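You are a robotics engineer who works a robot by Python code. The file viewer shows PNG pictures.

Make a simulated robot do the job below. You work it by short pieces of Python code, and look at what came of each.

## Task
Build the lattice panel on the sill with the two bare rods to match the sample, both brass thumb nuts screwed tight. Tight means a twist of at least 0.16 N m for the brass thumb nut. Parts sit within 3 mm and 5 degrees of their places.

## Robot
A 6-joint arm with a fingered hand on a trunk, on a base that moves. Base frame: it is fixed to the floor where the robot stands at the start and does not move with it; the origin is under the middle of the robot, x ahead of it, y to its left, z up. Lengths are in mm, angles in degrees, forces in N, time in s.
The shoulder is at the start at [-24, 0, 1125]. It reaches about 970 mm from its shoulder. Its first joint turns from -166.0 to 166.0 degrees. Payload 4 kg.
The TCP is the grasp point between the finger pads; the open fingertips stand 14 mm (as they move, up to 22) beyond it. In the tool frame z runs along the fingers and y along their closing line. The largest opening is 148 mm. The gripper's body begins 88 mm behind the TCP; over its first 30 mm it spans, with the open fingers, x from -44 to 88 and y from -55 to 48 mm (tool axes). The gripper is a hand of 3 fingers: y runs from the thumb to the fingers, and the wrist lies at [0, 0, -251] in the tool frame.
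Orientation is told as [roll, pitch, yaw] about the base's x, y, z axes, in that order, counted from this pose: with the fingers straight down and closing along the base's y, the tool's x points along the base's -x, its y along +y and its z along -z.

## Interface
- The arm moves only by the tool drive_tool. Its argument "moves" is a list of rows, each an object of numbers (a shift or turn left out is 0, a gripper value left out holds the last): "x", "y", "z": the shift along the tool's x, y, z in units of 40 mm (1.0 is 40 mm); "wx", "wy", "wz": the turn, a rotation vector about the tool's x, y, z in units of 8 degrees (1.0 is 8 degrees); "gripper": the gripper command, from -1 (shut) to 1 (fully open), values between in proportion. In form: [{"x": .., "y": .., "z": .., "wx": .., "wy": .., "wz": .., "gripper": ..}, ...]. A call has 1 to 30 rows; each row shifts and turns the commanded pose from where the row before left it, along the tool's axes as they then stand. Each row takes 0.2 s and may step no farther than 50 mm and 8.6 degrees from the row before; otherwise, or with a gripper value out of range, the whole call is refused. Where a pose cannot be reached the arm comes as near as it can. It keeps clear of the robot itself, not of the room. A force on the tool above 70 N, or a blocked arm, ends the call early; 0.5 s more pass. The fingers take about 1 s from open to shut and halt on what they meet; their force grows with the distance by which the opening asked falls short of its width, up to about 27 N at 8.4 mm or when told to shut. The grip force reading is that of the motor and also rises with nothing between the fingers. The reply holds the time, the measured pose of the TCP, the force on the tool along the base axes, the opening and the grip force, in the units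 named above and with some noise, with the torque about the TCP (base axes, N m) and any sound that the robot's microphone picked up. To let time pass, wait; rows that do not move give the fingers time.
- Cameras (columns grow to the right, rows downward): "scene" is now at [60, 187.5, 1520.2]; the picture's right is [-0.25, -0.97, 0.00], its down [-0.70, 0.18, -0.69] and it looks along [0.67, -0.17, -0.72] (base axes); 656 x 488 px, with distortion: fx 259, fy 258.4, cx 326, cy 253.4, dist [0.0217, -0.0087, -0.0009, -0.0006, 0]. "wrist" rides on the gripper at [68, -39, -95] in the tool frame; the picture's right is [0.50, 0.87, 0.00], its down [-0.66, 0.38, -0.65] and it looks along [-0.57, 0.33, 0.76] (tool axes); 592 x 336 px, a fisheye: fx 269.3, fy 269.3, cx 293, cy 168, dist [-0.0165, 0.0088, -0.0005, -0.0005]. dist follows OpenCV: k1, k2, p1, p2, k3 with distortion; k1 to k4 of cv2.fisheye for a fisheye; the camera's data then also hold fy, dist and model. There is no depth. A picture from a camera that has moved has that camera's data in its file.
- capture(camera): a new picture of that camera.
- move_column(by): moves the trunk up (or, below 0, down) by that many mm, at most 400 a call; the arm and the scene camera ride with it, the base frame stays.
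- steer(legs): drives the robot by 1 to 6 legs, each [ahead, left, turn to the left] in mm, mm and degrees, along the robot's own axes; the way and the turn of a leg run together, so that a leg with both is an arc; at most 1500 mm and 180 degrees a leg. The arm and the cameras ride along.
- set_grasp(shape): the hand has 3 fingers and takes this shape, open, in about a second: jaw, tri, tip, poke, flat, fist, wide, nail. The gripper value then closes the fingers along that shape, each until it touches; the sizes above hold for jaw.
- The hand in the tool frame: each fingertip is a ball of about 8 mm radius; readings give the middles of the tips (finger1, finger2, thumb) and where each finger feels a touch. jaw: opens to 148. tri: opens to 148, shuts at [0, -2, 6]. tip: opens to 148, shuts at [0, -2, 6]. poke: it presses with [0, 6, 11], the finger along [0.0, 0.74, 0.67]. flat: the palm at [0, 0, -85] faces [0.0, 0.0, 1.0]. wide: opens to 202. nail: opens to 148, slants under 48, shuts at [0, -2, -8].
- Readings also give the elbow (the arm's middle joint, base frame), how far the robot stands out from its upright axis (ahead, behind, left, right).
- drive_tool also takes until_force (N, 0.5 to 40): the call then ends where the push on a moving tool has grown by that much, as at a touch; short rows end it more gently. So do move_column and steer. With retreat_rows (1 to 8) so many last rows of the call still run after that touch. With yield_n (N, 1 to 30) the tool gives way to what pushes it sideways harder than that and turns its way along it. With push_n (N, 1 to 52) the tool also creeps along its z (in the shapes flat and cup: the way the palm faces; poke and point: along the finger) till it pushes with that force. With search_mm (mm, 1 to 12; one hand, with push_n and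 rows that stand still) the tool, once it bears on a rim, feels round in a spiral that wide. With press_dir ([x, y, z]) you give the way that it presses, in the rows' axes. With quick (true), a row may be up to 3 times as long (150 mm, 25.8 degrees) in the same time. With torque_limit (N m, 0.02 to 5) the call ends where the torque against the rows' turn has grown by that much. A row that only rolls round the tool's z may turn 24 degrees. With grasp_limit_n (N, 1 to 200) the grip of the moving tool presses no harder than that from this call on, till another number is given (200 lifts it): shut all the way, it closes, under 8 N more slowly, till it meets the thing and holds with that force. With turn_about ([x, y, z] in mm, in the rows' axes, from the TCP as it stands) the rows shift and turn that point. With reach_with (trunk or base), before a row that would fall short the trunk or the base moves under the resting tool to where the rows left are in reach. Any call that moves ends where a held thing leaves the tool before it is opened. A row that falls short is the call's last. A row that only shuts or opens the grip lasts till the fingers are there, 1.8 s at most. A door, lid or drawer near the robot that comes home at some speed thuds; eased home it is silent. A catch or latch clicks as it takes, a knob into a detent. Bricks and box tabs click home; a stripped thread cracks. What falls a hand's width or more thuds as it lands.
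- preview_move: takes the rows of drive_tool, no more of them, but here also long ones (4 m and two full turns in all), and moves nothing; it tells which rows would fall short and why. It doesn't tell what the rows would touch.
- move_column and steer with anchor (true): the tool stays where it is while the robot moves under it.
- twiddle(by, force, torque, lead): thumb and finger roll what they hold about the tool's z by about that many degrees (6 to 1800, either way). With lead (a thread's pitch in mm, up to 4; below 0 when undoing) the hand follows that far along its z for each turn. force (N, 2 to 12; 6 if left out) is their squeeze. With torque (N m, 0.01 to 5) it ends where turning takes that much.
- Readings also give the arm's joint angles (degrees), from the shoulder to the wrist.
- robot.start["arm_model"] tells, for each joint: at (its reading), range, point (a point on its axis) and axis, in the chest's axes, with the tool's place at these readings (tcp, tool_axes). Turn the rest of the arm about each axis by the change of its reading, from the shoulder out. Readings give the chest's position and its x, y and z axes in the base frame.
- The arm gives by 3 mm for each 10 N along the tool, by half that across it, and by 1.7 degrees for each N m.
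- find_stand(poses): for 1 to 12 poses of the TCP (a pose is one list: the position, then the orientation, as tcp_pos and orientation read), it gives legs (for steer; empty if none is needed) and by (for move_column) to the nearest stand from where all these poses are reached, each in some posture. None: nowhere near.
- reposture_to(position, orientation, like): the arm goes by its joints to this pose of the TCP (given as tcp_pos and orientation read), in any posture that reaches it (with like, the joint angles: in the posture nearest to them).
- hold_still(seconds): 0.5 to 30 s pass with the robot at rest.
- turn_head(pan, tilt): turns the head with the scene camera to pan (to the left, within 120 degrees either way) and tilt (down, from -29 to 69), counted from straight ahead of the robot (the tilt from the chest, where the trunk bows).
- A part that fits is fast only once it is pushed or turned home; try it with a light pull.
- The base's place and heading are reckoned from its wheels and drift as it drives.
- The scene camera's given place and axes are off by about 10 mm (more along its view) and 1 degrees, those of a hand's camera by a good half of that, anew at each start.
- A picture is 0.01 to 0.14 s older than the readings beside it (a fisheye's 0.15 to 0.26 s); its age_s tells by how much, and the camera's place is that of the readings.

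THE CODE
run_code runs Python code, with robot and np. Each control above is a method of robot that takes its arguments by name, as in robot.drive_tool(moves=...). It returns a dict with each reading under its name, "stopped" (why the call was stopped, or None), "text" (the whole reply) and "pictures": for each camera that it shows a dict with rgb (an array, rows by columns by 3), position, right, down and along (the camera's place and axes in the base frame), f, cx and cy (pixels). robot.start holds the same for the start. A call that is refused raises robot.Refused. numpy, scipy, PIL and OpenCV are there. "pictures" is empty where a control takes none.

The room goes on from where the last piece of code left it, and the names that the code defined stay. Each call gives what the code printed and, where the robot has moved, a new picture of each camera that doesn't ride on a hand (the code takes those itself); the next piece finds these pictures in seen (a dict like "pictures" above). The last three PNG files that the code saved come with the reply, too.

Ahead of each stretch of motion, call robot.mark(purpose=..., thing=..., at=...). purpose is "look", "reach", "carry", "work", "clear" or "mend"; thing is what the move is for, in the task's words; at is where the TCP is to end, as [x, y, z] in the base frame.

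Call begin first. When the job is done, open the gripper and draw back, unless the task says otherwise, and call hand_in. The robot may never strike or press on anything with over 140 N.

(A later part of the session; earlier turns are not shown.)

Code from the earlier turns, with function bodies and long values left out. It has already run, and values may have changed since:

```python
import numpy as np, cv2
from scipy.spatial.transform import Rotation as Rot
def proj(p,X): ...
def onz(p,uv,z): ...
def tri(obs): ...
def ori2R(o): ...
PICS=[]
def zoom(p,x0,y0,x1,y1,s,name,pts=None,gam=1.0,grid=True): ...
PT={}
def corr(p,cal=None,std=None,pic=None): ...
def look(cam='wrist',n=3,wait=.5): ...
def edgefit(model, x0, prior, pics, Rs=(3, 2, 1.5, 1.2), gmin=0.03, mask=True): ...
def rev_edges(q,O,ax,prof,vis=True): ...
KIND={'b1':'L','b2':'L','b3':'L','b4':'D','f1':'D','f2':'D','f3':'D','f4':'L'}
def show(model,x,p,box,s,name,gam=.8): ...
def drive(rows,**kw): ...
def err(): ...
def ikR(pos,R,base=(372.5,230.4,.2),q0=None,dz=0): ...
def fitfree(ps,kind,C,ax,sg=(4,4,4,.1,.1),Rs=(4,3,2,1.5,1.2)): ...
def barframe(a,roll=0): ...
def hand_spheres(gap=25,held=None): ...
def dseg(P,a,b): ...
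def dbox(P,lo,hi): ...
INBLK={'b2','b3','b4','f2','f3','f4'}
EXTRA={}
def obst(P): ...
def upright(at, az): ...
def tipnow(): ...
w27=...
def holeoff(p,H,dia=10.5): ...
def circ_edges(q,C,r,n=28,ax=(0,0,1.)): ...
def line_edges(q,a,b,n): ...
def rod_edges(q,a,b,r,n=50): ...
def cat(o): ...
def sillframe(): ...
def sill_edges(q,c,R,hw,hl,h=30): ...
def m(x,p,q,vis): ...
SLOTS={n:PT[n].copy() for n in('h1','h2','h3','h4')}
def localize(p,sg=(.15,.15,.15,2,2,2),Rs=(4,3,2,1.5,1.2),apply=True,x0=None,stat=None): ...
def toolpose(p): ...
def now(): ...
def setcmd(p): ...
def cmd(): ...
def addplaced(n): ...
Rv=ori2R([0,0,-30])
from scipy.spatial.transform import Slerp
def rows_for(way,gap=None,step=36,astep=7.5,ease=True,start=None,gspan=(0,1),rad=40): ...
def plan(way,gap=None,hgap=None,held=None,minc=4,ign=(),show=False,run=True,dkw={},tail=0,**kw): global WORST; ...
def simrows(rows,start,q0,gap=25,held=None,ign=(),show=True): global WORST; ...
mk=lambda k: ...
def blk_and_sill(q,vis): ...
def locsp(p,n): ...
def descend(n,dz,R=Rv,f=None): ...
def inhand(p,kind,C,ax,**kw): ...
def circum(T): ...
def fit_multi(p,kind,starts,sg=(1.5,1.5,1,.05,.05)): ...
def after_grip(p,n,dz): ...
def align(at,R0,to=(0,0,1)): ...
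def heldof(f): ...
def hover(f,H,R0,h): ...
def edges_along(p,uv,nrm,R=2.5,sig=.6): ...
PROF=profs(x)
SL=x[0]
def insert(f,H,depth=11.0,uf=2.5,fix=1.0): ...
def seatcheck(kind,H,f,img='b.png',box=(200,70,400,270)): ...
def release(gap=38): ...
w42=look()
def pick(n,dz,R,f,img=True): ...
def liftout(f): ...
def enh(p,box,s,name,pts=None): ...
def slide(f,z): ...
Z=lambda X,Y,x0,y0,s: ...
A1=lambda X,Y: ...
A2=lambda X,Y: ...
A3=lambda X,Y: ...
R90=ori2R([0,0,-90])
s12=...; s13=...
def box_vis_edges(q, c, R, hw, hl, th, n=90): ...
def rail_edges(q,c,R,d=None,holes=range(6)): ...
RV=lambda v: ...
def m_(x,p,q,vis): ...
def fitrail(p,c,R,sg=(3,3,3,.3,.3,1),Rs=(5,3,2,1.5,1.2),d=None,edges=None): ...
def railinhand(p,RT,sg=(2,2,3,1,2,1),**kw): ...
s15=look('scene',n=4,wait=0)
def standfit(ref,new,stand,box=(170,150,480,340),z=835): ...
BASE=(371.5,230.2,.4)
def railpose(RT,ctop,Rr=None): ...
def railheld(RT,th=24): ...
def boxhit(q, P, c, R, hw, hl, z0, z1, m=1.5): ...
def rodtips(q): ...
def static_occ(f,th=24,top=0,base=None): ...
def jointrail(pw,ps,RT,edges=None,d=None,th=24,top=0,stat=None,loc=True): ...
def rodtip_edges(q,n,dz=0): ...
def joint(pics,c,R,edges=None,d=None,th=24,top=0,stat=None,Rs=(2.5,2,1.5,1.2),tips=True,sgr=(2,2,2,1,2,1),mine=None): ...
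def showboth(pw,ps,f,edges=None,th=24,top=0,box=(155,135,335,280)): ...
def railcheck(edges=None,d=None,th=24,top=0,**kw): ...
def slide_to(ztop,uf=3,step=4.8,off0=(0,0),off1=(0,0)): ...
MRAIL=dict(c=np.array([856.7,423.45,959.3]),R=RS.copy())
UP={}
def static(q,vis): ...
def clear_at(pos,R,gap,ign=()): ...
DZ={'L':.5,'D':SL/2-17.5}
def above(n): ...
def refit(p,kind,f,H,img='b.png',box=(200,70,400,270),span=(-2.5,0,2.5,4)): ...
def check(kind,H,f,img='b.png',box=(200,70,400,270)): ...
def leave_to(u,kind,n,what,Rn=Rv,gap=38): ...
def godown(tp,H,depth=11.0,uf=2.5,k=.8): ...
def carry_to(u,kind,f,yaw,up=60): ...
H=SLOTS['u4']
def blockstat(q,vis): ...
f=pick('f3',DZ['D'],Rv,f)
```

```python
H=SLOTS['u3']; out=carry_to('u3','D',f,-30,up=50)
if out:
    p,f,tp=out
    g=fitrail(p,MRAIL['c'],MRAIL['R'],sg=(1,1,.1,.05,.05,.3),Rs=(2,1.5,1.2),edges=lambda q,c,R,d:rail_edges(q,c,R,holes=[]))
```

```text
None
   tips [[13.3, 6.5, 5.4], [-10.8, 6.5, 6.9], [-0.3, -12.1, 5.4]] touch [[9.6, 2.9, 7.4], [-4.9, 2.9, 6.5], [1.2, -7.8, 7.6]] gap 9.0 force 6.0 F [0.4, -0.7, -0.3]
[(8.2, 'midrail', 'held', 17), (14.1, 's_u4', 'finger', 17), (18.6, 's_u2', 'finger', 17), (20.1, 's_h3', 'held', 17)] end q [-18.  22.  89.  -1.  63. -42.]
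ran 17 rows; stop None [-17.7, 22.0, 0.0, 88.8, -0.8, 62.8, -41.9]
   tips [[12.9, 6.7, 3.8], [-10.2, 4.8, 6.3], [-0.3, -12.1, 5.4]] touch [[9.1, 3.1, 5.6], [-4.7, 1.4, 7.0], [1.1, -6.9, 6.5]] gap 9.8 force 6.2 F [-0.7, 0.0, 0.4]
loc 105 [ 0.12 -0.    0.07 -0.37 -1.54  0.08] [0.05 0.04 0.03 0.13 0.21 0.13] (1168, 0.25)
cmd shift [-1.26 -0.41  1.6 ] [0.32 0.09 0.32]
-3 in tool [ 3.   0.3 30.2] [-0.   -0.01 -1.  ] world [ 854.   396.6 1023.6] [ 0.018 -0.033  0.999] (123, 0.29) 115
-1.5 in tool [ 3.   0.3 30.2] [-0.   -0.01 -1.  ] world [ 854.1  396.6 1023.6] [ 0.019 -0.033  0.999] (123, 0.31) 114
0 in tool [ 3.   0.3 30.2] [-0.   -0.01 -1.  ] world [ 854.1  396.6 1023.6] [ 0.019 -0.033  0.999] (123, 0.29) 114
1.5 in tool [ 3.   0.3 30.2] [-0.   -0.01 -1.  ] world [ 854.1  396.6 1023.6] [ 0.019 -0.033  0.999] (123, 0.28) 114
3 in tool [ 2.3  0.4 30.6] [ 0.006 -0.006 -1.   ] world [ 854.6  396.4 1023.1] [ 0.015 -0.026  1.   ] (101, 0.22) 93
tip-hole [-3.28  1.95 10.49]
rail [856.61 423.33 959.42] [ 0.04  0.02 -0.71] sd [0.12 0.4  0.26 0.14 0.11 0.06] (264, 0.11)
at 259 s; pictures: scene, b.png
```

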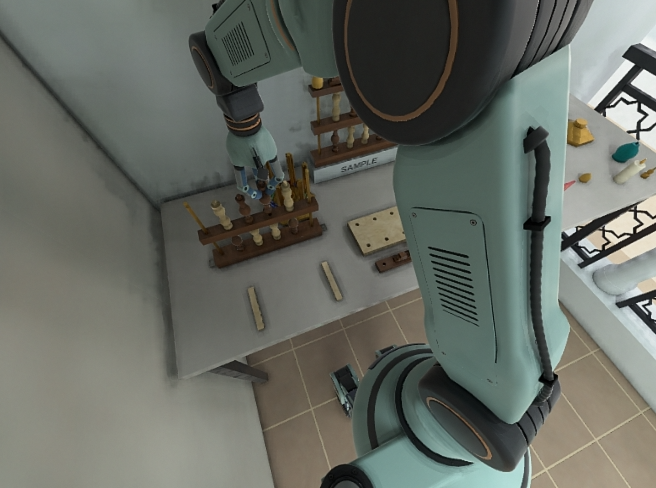

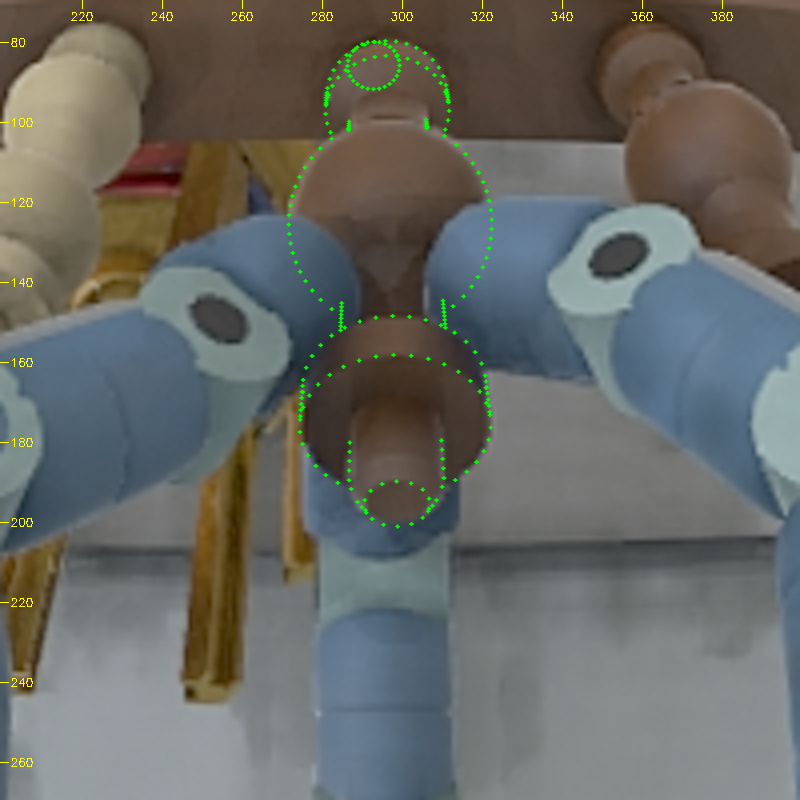

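```python
t,R=cmd(); Rn=Slerp([0,1],Rot.from_matrix([R,align(f['at'],R)]))(.7).as_matrix()
tipT=f['Ct']-f['at']*(SL/2+11.2); P1=H+[0,0,2.2]-Rn@tipT
rr,_,_=rows_for([(P1,Rn)],step=3,astep=.8,ease=False); drive(rr+[{'x':0.}])
p,f,tp=check('D',H,f,img='a.png')
if np.hypot(*(tp-H)[:2])<2.2:
    godown(tp,H,depth=11.2); p,f2=seatcheck('D',H,f)
```

```text
tips [[12.9, 6.7, 3.8], [-10.2, 4.8, 6.3], [-0.3, -12.1, 5.4]] touch [[9.3, 2.3, 6.7], [-5.5, 2.2, 6.9], [1.1, -7.1, 6.3]] gap 9.8 force 6.4 F [-0.4, -0.6, 0.3]
loc 106 [ 0.21 -0.08  0.11  0.47 -1.57  0.39] [0.05 0.04 0.03 0.12 0.21 0.13] (1184, 0.26)
cmd shift [ 0.1  -0.25  0.62] [-0.08  0.01 -0.  ]
-3 in tool [ 3.1  0.2 30. ] [ 0.001 -0.011 -1.   ] world [ 856.6  395.6 1016.2] [ 0.004 -0.009  1.   ] (113, 0.28) 104
-1.5 in tool [ 3.1  0.2 30. ] [ 0.001 -0.011 -1.   ] world [ 856.6  395.6 1016.2] [ 0.004 -0.009  1.   ] (113, 0.28) 104
0 in tool [ 3.   0.2 30. ] [ 0.001 -0.01  -1.   ] world [ 856.6  395.6 1016.1] [ 0.005 -0.009  1.   ] (113, 0.28) 104
1.5 in tool [ 3.   0.3 30. ] [ 0.001 -0.01  -1.   ] world [ 856.7  395.6 1016.1] [ 0.005 -0.008  1.   ] (113, 0.27) 104
3 in tool [ 3.   0.3 30. ] [ 0.001 -0.01  -1.   ] world [ 856.7  395.6 1016.1] [ 0.005 -0.008  1.   ] (113, 0.27) 104
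tip-hole [ 0.05 -0.39  3.02]
stop stopped in row 9: the force on the tool changed by as much as was asked; the commanded pose now lies on the row's line, as far along as the tool got
   tips [[12.9, 6.7, 3.8], [-10.2, 4.8, 6.3], [-0.3, -12.1, 5.4]] touch [[10.0, 3.3, 6.8], [-5.5, 1.6, 7.6], [1.0, -7.5, 6.7]] gap 10.0 force 6.1 F [0.4, -0.8, 0.6]
[-0.16, 0.0, 0.79]
loc 107 [ 0.11 -0.05  0.12  0.03 -0.91  0.75] [0.05 0.04 0.03 0.12 0.22 0.13] (1161, 0.23)
cmd shift [ 0.12 -0.56  0.83] [ 0.11 -0.05  0.12]
in tool [ 3.4  0.  29.5] [ 0.002 -0.01  -1.   ] world [ 855.6  396.3 1003.9] [ 0.003 -0.005  1.   ] (113, 0.23) 109
shoulder-hole [-0.84  0.06  1.98]
at 264 s; pictures: scene, a.png, b.png
```

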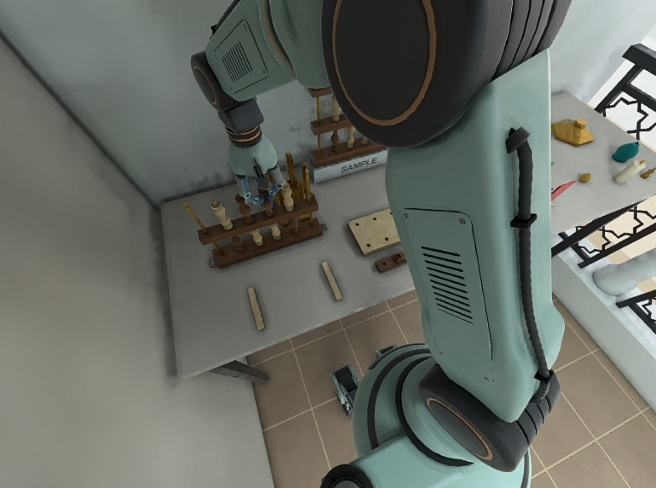

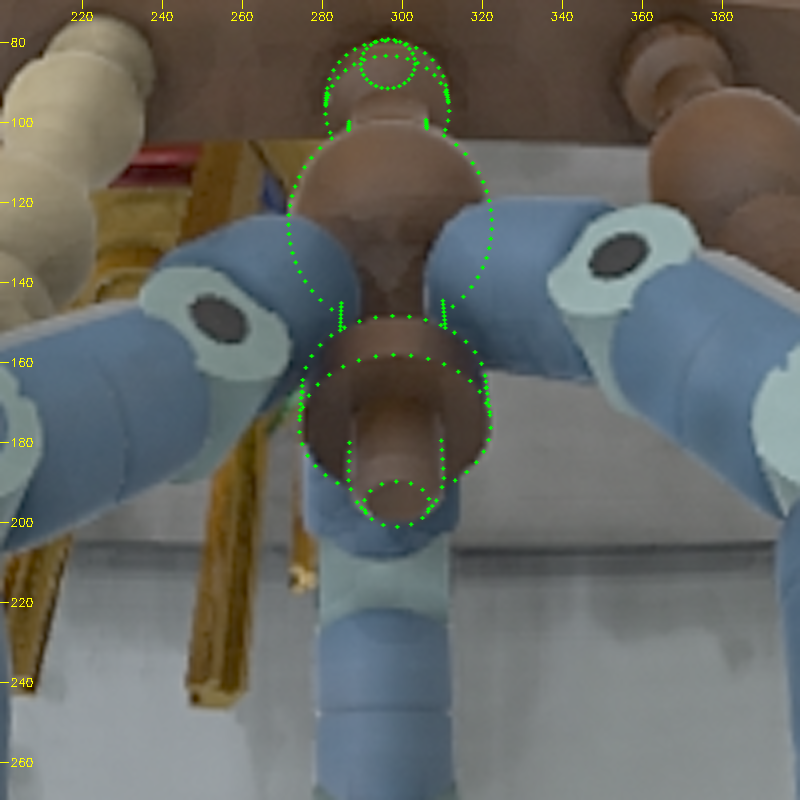

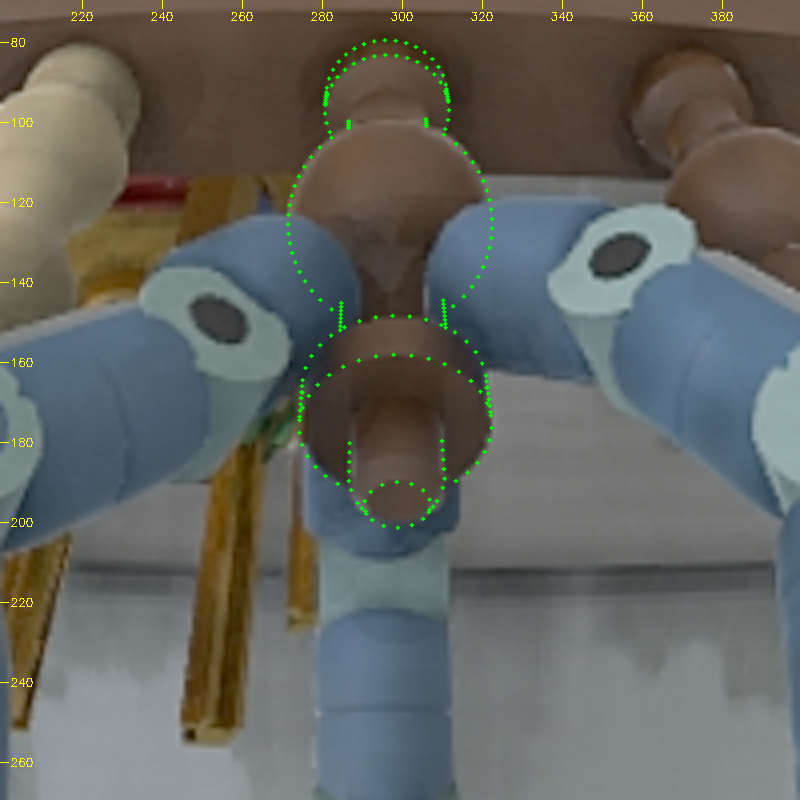

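```python
robot.mark(purpose='clear',thing='dark spindle',at=(H+[0,0,126]).round(0).tolist())
release(38); p=look(wait=0.5); UP['u3']='D'; addplaced('u3'); localize(p); setcmd(p); w61=p
for u in UP:
    g=fitfree([p],UP[u],SLOTS[u]+[0,0,SL/2],(0,0,1),sg=(1,1,1,.03,.03),Rs=(3,2,1.5,1.2)); print(u,'standing',(g['C']-SLOTS[u]-[0,0,SL/2]).round(2),g['ax'].round(3),g['inf'])
zoom(w27,0,0,592,336,2,'a.png',gam=.7); zoom(w42,0,0,592,336,2,'b.png',gam=.7); zoom(s13,280,240,410,320,9,'c.png',gam=.7)
for k,pp in enumerate(PICS):
    if pp['cam']=='wrist':
        q=corr(pp); uv=proj(q,[[658,3,850],[660,138,836],[656,-132,836]]); ins=((uv[:,0]>20)&(uv[:,0]<570)&(uv[:,1]>5)&(uv[:,1]<330))
        if ins.sum()>=2: print(k,q['position'].round(0),uv.round(0).tolist())
```

```text
tips [[22.8, 14.4, 5.1], [-23.4, 14.4, 5.6], [-0.4, -26.9, 7.1]] touch None gap 37.9 force 0.1 F [0.2, 0.2, 0.2]
loc 108 [ 0.14 -0.04  0.14  0.16 -1.05  0.59] [0.04 0.04 0.03 0.11 0.14 0.11] (1214, 0.24)
cmd shift [ 0.22 -0.05 -0.37] [0.04 0.01 0.02]
u1 standing [ 0.07 -0.2   0.28] [-0.003 -0.004  1.   ] (243, 0.19)
u2 standing [-1.78 -0.62  1.41] [-0.011 -0.005  1.   ] (88, 0.2)
u4 standing [-0.96  0.72  1.23] [-0.01   0.005  1.   ] (87, 0.2)
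u3 standing [-0.63 -0.02  0.91] [-0.002 -0.001  1.   ] (153, 0.25)
4 [ 246. -187. 1352.] [[274.0, 173.0], [318.0, 188.0], [226.0, 148.0]]
14 [ 854.  205. 1084.] [[344.0, 207.0], [254.0, 160.0], [404.0, 226.0]]
15 [855. 163. 968.] [[434.0, 252.0], [298.0, 240.0], [510.0, 235.0]]
16 [855. 161. 954.] [[437.0, 264.0], [296.0, 254.0], [514.0, 244.0]]
17 [854. 164. 956.] [[439.0, 262.0], [300.0, 251.0], [515.0, 242.0]]
18 [855. 163. 960.] [[437.0, 259.0], [298.0, 248.0], [513.0, 240.0]]
19 [855. 163. 960.] [[437.0, 259.0], [298.0, 248.0], [513.0, 240.0]]
20 [ 855.  165. 1002.] [[426.0, 225.0], [299.0, 210.0], [500.0, 214.0]]
22 [829. 189. 982.] [[500.0, 78.0], [405.0, 170.0], [531.0, 17.0]]
23 [830. 176. 958.] [[515.0, 93.0], [414.0, 195.0], [545.0, 24.0]]
24 [830. 176. 958.] [[515.0, 93.0], [414.0, 195.0], [545.0, 24.0]]
25 [830. 176. 958.] [[515.0, 93.0], [414.0, 195.0], [545.0, 24.0]]
26 [826. 184. 958.] [[519.0, 84.0], [420.0, 186.0], [547.0, 18.0]]
27 [826. 184. 961.] [[515.0, 84.0], [416.0, 184.0], [544.0, 19.0]]
28 [827. 184. 961.] [[516.0, 85.0], [417.0, 185.0], [544.0, 19.0]]
29 [827. 188. 977.] [[504.0, 78.0], [407.0, 172.0], [534.0, 16.0]]
34 [739. 208. 969.] [[503.0, 82.0], [361.0, 107.0], [548.0, 64.0]]
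35 [743. 219. 939.] [[505.0, 140.0], [370.0, 150.0], [543.0, 124.0]]
36 [744. 216. 938.] [[504.0, 141.0], [366.0, 152.0], [542.0, 125.0]]
37 [744. 216. 957.] [[500.0, 119.0], [363.0, 132.0], [542.0, 104.0]]
38 [772. 420. 978.] [[501.0, 323.0], [469.0, 370.0], [505.0, 302.0]]
39 [773. 420. 980.] [[500.0, 323.0], [468.0, 371.0], [504.0, 302.0]]
40 [773. 420. 972.] [[507.0, 318.0], [476.0, 366.0], [510.0, 297.0]]
41 [772. 420. 959.] [[514.0, 313.0], [486.0, 360.0], [515.0, 293.0]]
42 [735. 435. 973.] [[497.0, 296.0], [466.0, 335.0], [501.0, 280.0]]
68 [ 859.  492. 1205.] [[119.0, 186.0], [125.0, 136.0], [122.0, 215.0]]
70 [ 836.  489. 1199.] [[122.0, 197.0], [129.0, 147.0], [124.0, 226.0]]
72 [ 835.  490. 1185.] [[117.0, 199.0], [122.0, 148.0], [119.0, 227.0]]
74 [ 835.  490. 1131.] [[109.0, 217.0], [111.0, 167.0], [114.0, 244.0]]
76 [ 835.  489. 1072.] [[94.0, 242.0], [92.0, 192.0], [102.0, 265.0]]
78 [ 835.  491. 1056.] [[91.0, 246.0], [87.0, 197.0], [100.0, 268.0]]
80 [ 835.  491. 1056.] [[91.0, 246.0], [87.0, 197.0], [101.0, 268.0]]
97 [649. -32. 989.] [[359.0, 2.0], [522.0, 50.0], [123.0, 5.0]]
98 [649. -32. 986.] [[360.0, 1.0], [524.0, 51.0], [120.0, 5.0]]
103 [ 649.   32. 1013.] [[240.0, -6.0], [445.0, 10.0], [78.0, 26.0]]
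104 [ 649.   33. 1012.] [[239.0, -6.0], [445.0, 10.0], [77.0, 27.0]]
at 266 s; pictures: scene, a.png, b.png, c.png
```

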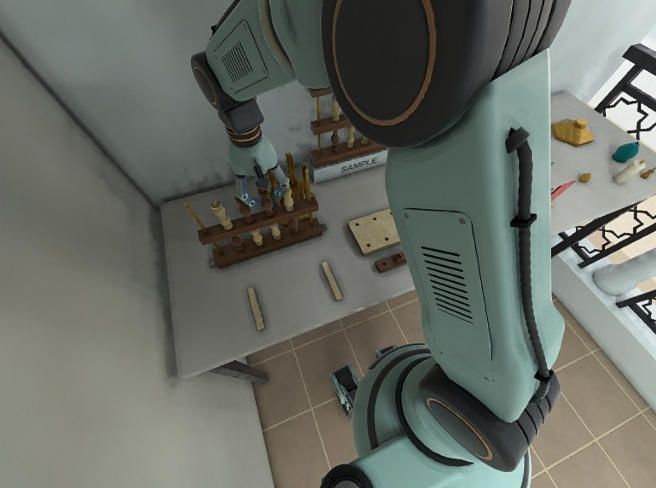

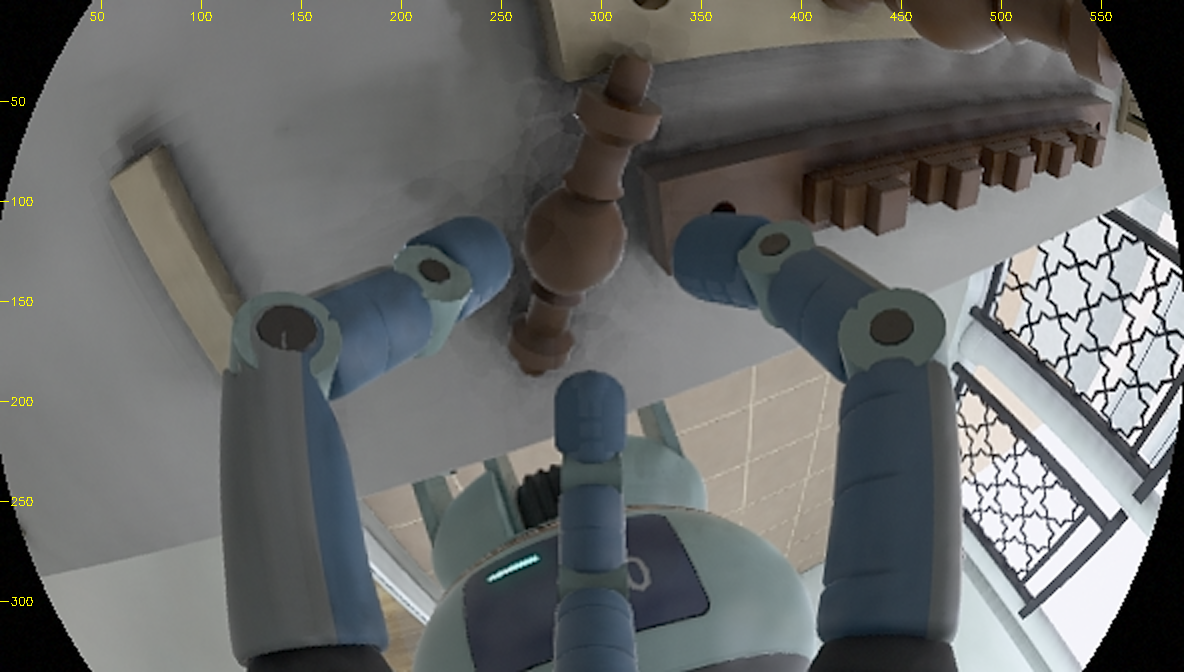

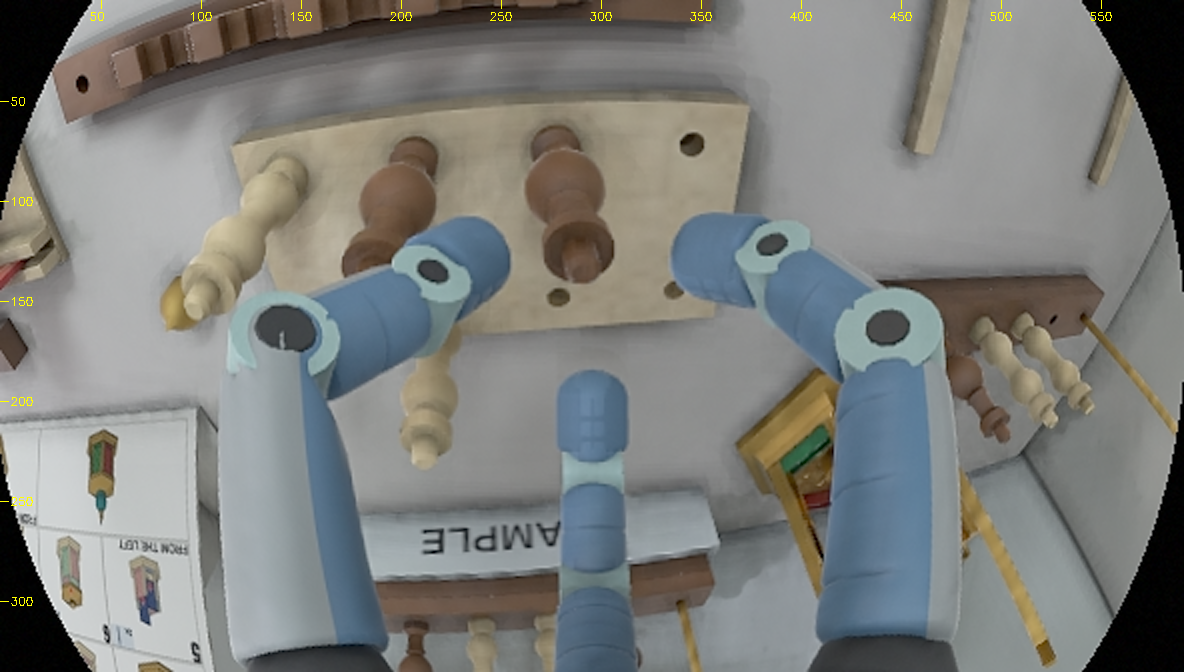

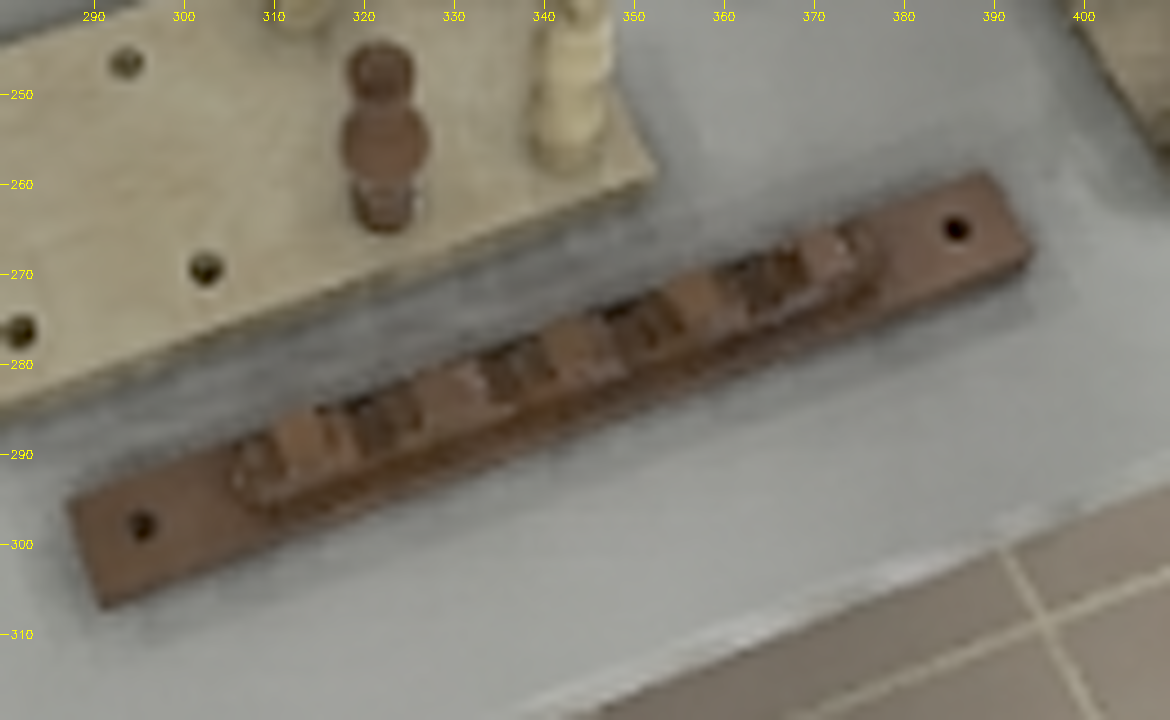

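```python
zoom(PICS[35],300,60,580,220,5,'a.png',gam=.65); zoom(PICS[15],260,190,540,310,5,'b.png',gam=.65); zoom(w27,315,40,575,150,5,'c.png',gam=.6); print(w27['id'])
```

```text
34
at 266 s; pictures: a.png, b.png, c.png
```

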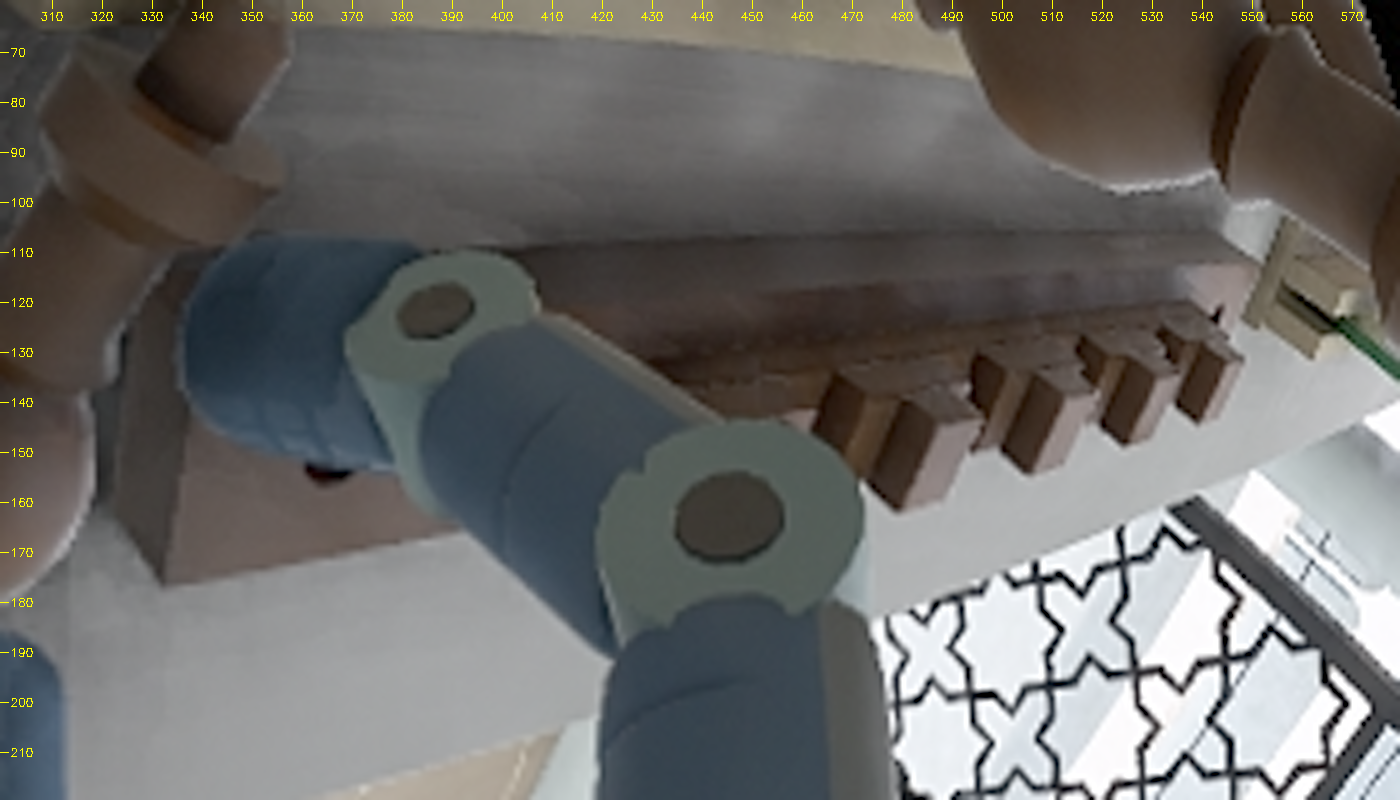

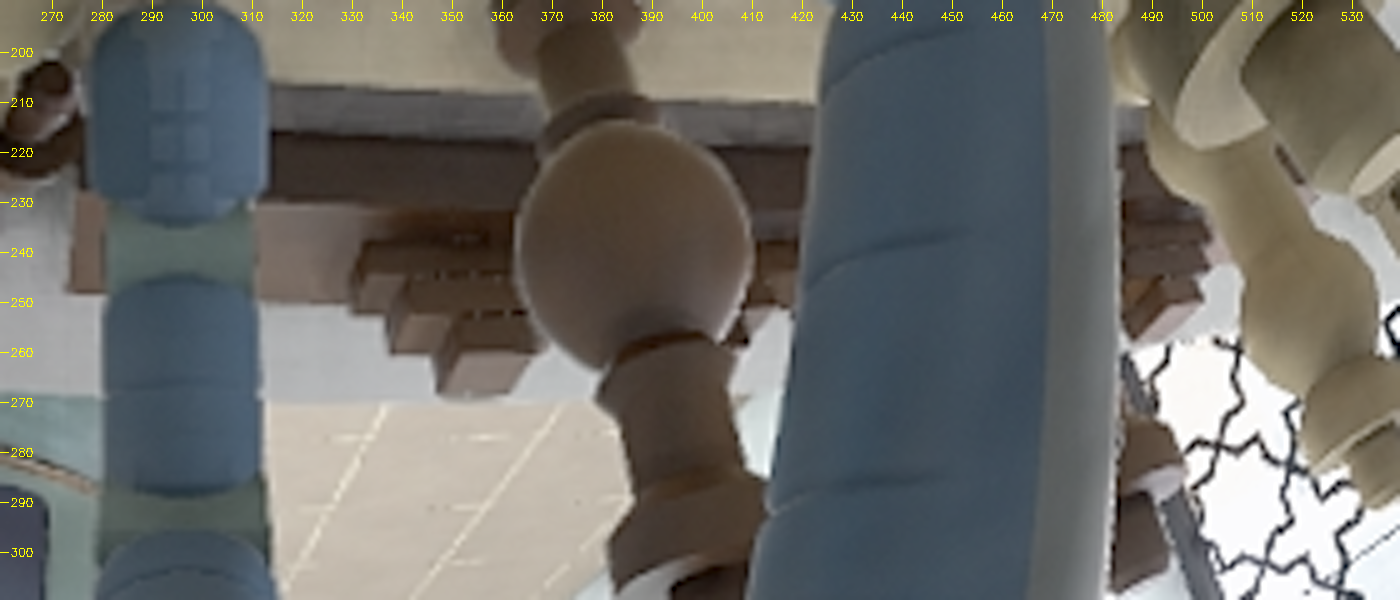

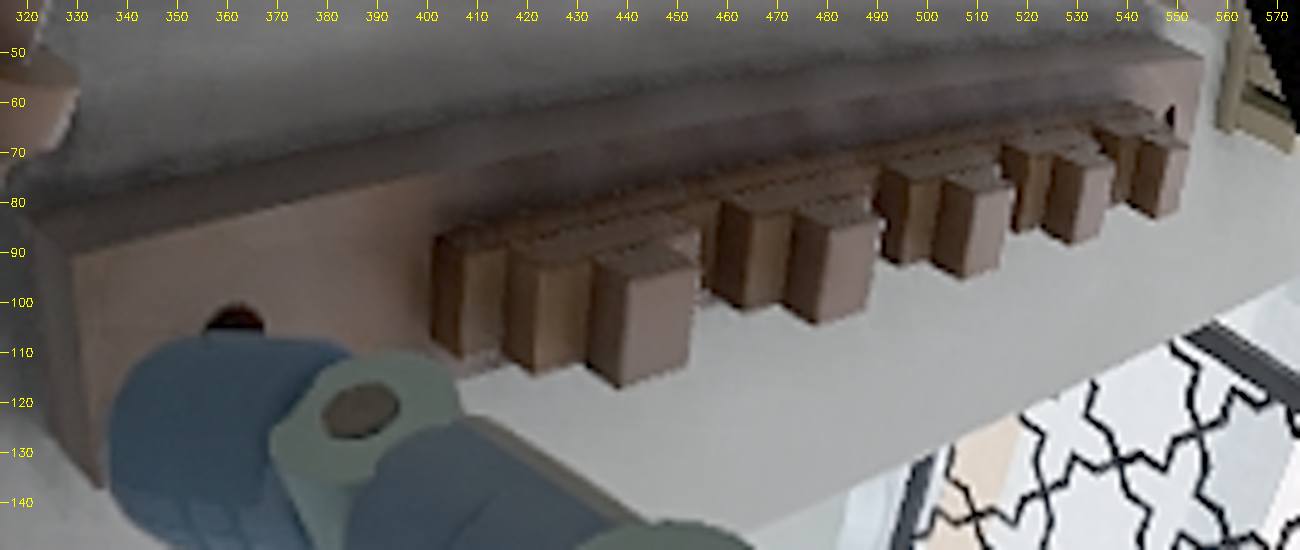

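```python
B1=lambda X,Y:(corr(w27),Z(X,Y,315,40,5)); B2=lambda X,Y:(corr(PICS[15]),Z(X,Y,260,190,5)); B3=lambda X,Y:(corr(PICS[35]),Z(X,Y,300,60,5))
for n,o in {'top++':[B1(628,278),B2(452,350)],'top-+':[B1(620,387),B2(437,393)],'top+-':[B1(695,262),B2(540,352)],'top--':[B1(690,367),B2(515,393)],'topbase++':[B1(594,255),B2(447,315)],
 'mid++':[B1(540,268),B2(400,315)],'mid-+':[B1(535,375),B2(390,353)],'low++':[B1(465,255),B2(365,272)],'low-+':[B1(462,360),B2(355,313)],'lowbase++':[B1(433,235),B2(362,242)],
 'bar-+':[B1(103,490),B2(70,293),B3(165,585)],'bar++':[B1(72,255),B2(75,195)],'m2top-+':[B1(818,325),B3(902,512)],'m3top-+':[B1(962,278),B3(1030,473)],'m4top-+':[B1(1072,243),B3(1128,445)],'m5top-+':[B1(1156,218),B3(1203,423)]}.items():
    X,e=tri(o); print(n,X.round(1),e)
print([onz(corr(w27),Z(X,Y,315,40,5),859.5).round(1) for X,Y in((620,387),(818,325),(962,278),(1072,243),(1156,218))])
zoom(s12,300,45,425,130,10,'a.png',gam=.7)
```

```text
top++ [669.6  96.6 861.7] [[-0.9, -0.4], [0.5, 0.6]]
top-+ [653.6  94.9 861. ] [[-0.6, -0.3], [0.3, 0.4]]
top+- [667.5  80.9 860.1] [[0.6, 0.3], [-0.3, -0.4]]
top-- [652.3  80.2 860.3] [[-0.2, -0.1], [0.1, 0.1]]
topbase++ [670.1  96.6 855.2] [[-1.1, -0.5], [0.6, 0.7]]
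mid++ [669.6 104.7 854.6] [[-0.6, -0.2], [0.3, 0.3]]
mid-+ [652.9 102.3 852.3] [[-0.5, -0.2], [0.2, 0.3]]
low++ [668.7 109.5 845.6] [[-0.6, -0.2], [0.3, 0.4]]
low-+ [652.3 107.7 843.5] [[-0.4, -0.2], [0.2, 0.2]]
lowbase++ [669.  109.6 839.3] [[-0.2, -0.1], [0.1, 0.1]]
bar-+ [644.1 158.4 835.5] [[-1.4, 0.2], [0.0, -0.5], [1.8, 0.8]]
bar++ [678.1 158.9 838.5] [[-0.1, -0.0], [0.1, 0.1]]
m2top-+ [649.1  46.7 857.2] [[-0.2, 0.4], [0.3, -0.4]]
m3top-+ [648.1   2.3 856.4] [[-0.2, 0.4], [0.3, -0.4]]
m4top-+ [648.6 -38.8 857.7] [[-0.2, 0.4], [0.2, -0.3]]
m5top-+ [649.3 -78.2 859.3] [[-0.0, 0.1], [0.1, -0.1]]
[array([[652.1,  92.8, 859.5]]), array([[651.3,  49.9, 859.5]]), array([[651. ,   7.9, 859.5]]), array([[650.5, -35. , 859.5]]), array([[649.5, -77.8, 859.5]])]
at 266 s; pictures: a.png
```

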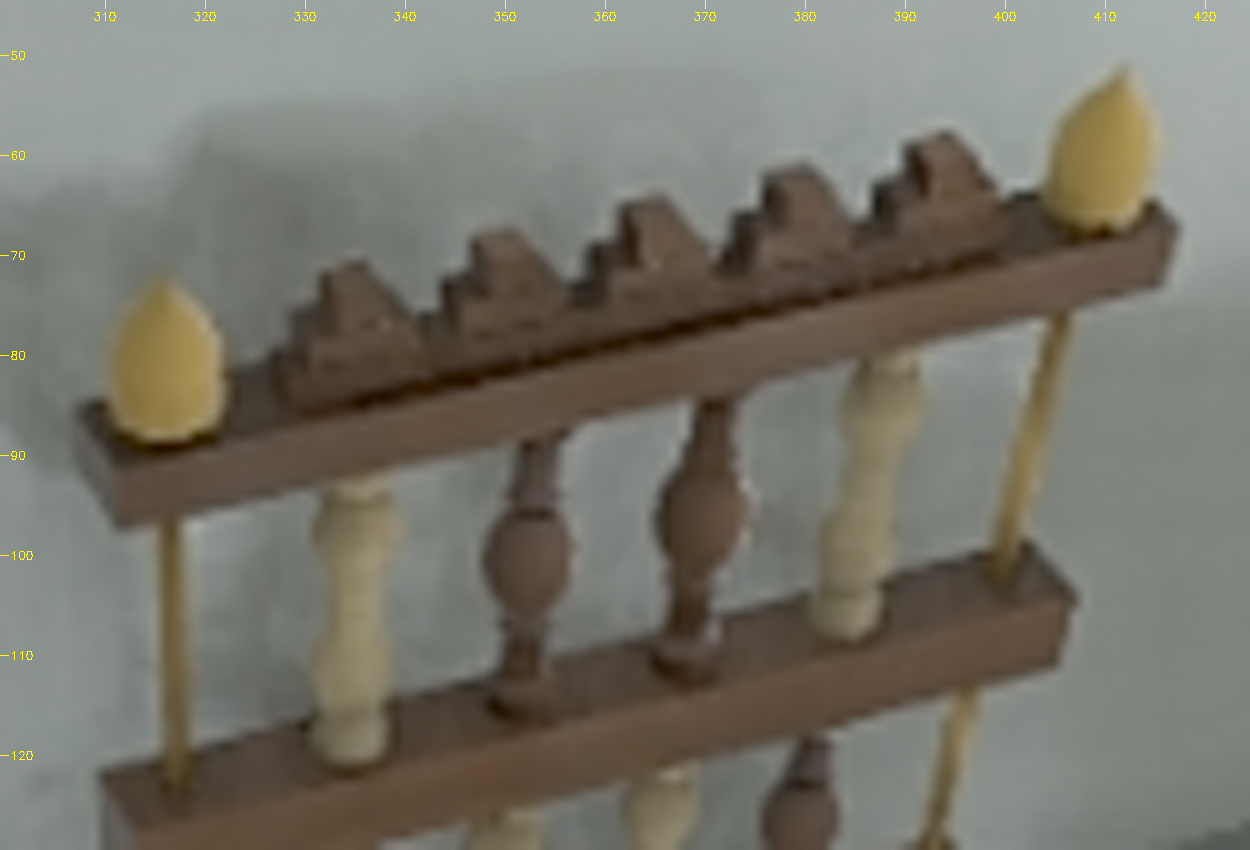

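```python
TOP=dict(hw=16.,hl=155.,th=16.,re=4.3,cw=8.,pl=105.5,h1=7.3,h2=15.2,h3=23.,pitch=42.6,a2=14.,a3=6.8)
def top_boxes(d):
    B=[(0,d['hw'],d['hl'],-d['th'],0),(0,d['cw'],d['pl'],0,d['h1'])]
    for k in range(-2,3): B+=[(k*d['pitch'],d['cw'],d['a2'],0,d['h2']),(k*d['pitch'],d['cw'],d['a3'],0,d['h3'])]
    return B
_vc={}
def top_edges(q,c,R,d=None,vis=None):
    d=d or TOP; pr=[(-d['pl'],0),(-d['pl'],d['h1'])]
    for k in range(-2,3):
        y=k*d['pitch']; pr+=[(y-d['a2'],d['h1']),(y-d['a2'],d['h2']),(y-d['a3'],d['h2']),(y-d['a3'],d['h3']),(y+d['a3'],d['h3']),(y+d['a3'],d['h2']),(y+d['a2'],d['h2']),(y+d['a2'],d['h1'])]
    pr+=[(d['pl'],d['h1']),(d['pl'],0)]; pr=np.array(pr); A=[];Bq=[]
    def seg(a,b,n):
        a=np.array(a,float);b=np.array(b,float); s=(np.arange(n)+.5)/n; s=.5+(s-.5)*(.8 if n<9 else .99); A.append(a+s[:,None]*(b-a)); Bq.append(np.tile(b-a,(n,1)))
    for i,(y,z) in enumerate(pr):
        seg((-d['cw'],y,z),(d['cw'],y,z),5)
        if i: 
            for s in(-1,1): seg((s*d['cw'],*pr[i-1]),(s*d['cw'],y,z),3)
    hw,hl,th=d['hw'],d['hl'],d['th']
    for s in(-1,1):
        for z in(0,-th): seg((s*hw,-hl,z),(s*hw,hl,z),90); seg((-hw,s*hl,z),(hw,s*hl,z),12)
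        for s2 in(-1,1): seg((s*hw,s2*hl,0),(s*hw,s2*hl,-th),5)
        a=np.linspace(0,2*np.pi,32,endpoint=False); A.append(np.c_[d['re']*np.cos(a),s*135+d['re']*np.sin(a),0*a]); Bq.append(np.c_[-np.sin(a),np.cos(a),0*a])
    P=c+np.vstack(A)@R.T; N=np.cross(np.vstack(Bq)@R.T,P-q['position']); N/=np.linalg.norm(N,axis=1)[:,None]+1e-12; ok=np.ones(len(P),bool)
    if VISF[0]:
        for y,w,l,z0,z1 in top_boxes(d): ok&=~boxhit(q,P,c+R@[0,y,0],R,w,l,z0,z1,-.15)
    return P,N,ok
VISF=[True]
_edgefit=edgefit
def edgefit(model,*a,**k):
    def m(x,p,q,vis):
        VISF[0]=vis
        try: return model(x,p,q,vis)
        finally: VISF[0]=True
    return _edgefit(m,*a,**k)
Ct0=np.array([658.4,3.2,836.8]); Rt0=RV([0,0,-.9])
g=fitrail([s15,PICS[35],w27,w42],Ct0,Rt0,sg=(2,2,1,.2,.2,1),Rs=(3,2,1.5),edges=top_edges)
Ct0,Rt0=g['c'].copy(),RV([0,0,np.degrees(Rot.from_matrix(g['R']).as_rotvec()[2])]); Ct0[2]=836.8
show(g['m'],g['x'],w27,(315,40,575,150),5,'b.png',gam=.6)
EXTRA['toprail']=lambda P:np.minimum.reduce([dbox((P-Ct0)@Rt0,(-w,y-l,z0),(w,y+l,z1)) for y,w,l,z0,z1 in top_boxes(TOP)])
Rg=Rt0@R90; Pg=Ct0+Rt0@[6,0,0]+[0,0,16.5]; print(Pg,clear_at(Pg,Rg,44),ikR(Pg,Rg,base=BASE,q0=[36,20,120,8,30,-40]))
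t,R=cmd(); u=SLOTS['u3']
way=[(u+[0,0,t[2]-u[2]+10],None),(u+[0,0,125],None),((775,352,1082),None),((715,230,1010),ori2R([0,0,-55])),(Pg+[4,30,55],Rg),(Pg+[0,0,32],Rg)]
r=plan(way,gap=44,hgap=40,step=36,rad=22,minc=1.5,gspan=(.3,.8),run=False)
```

```text
rail [659.1    3.86 837.07] [ 0.23 -1.1  -0.91] sd [0.06 0.11 0.09 0.05 0.22 0.03] (1913, 0.34)
[665.10416151   3.76399819 853.3       ] [(3.1, 'toprail'), (17.8, 'table')] (array([ 36.,  27., 127.,  13.,  20., -47.]), np.float64(0.0), array([ 555.,  112., 1416.]), array([ 665.,    4., 1104.]))
[(6.7, 's_u3', 'finger', 1), (7.1, 's_u4', 'finger', 1), (9.7, 's_u2', 'finger', 1), (15.5, 'toprail', 'finger', 17)] end q [ 36.  23. 127.  11.  25. -45.]
NOT RUN 17 6.7 every row is in reach
fingertips at the last pose, as now bent (base frame): [[682.0, 29.0, 879.0], [682.0, -18.0, 879.0], [641.0, 6.0, 879.0]]
at 266 s; pictures: scene, b.png
```

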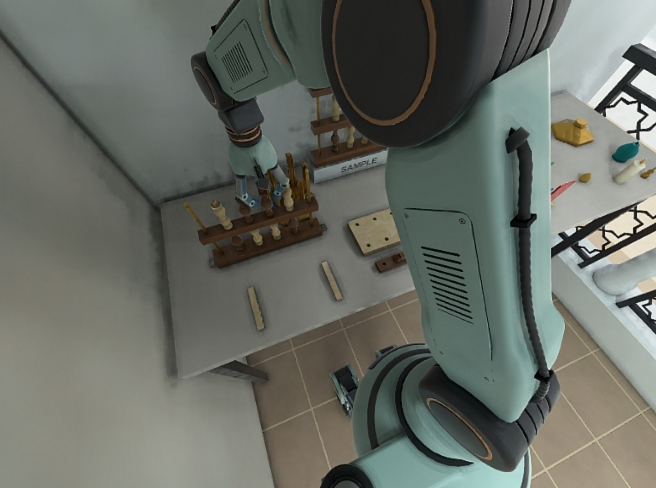

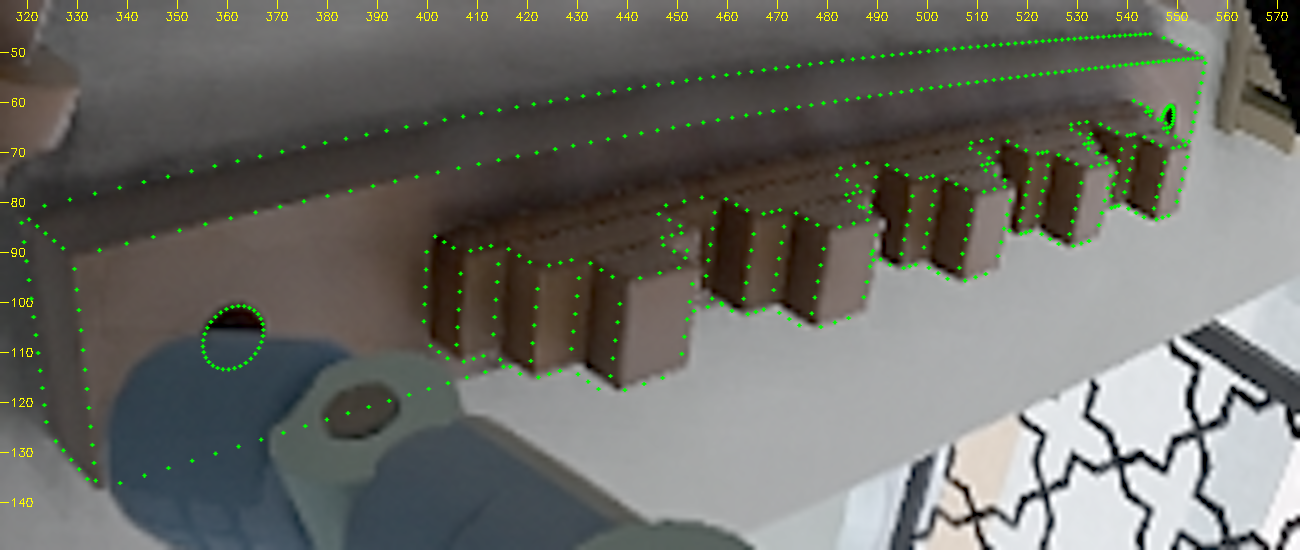

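```python
robot.mark(purpose='reach',thing='top rail',at=Pg.round(0).tolist())
r=plan(way,gap=44,hgap=40,step=36,rad=22,minc=1.5,gspan=(.3,.8))
w62=look(); setcmd(w62); s23=look('scene',n=6,wait=0)
g=fitrail(w62,Ct0,Rt0,sg=(3,3,1,.1,.1,1),Rs=(5,3,2,1.5,1.2),edges=top_edges)
keys=['hw','hl','th','cw','pl','h1','h2','h3','pitch','a2','a3','re']; d0=np.array([TOP[k] for k in keys])
def m_(x,p,q,vis): return top_edges(q,g['c']+x[:3],RV(x[3:6])@g['R'],dict(zip(keys,d0+x[6:])))
x,sd,inf,T=edgefit(m_,np.zeros(18),lambda x:x/np.array([1,1,.5,.1,.1,.5, .2,.2,.3,.5,1,.5,.5,.5,.3,.5,.5,.1]),[w62],Rs=(2,1.5,1.2)); print(x[:6].round(2),dict(zip(keys,(d0+x[6:]).round(2))),sd.round(2),inf)
show(m_,x,w62,(140,0,440,300),4,'a.png',gam=.65)
localize(s23,sg=(.1,.1,.1,1,1,1),Rs=(2,1.5,1.2)); q=corr(s23); P_,N_,ok=static(q,True)
zoom(s23,170,160,340,280,8,'b.png',gam=.65); zoom(s23,170,160,340,280,8,'c.png',gam=.65,pts=proj(q,P_[ok][::3]))
```

```text
[(6.7, 's_u3', 'finger', 1), (7.1, 's_u4', 'finger', 1), (9.7, 's_u2', 'finger', 1), (15.5, 'toprail', 'finger', 17)] end q [ 36.  23. 127.  11.  25. -45.]
ran 17 rows; stop None [36.3, 22.7, 0.0, 126.8, 10.8, 25.0, -44.5]
cmd shift [0.1  0.83 0.29] [ 0.16  0.18 -0.12]
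rail [659.6    3.39 836.2 ] [-0.11  0.43 -0.98] sd [0.08 0.16 0.28 0.11 0.22 0.05] (429, 0.24)
[-0.03  0.11  0.03 -0.02 -0.05 -0.02] {'hw': np.float64(16.12), 'hl': np.float64(155.03), 'th': np.float64(15.93), 'cw': np.float64(7.88), 'pl': np.float64(105.3), 'h1': np.float64(7.89), 'h2': np.float64(15.21), 'h3': np.float64(23.17), 'pitch': np.float64(42.53), 'a2': np.float64(15.2), 'a3': np.float64(7.02), 're': np.float64(4.32)} [0.15 0.36 0.53 0.12 0.19 0.05 0.08 0.35 0.57 0.07 1.88 0.44 0.37 0.36 0.2  0.12 0.1  0.15] (505, 0.16)
loc 110 [-0.1   0.13 -0.    2.5   0.86  0.08] [0.07 0.09 0.06 1.17 0.85 0.57] (1991, 0.23)
at 270 s; pictures: scene, a.png, b.png, c.png
```

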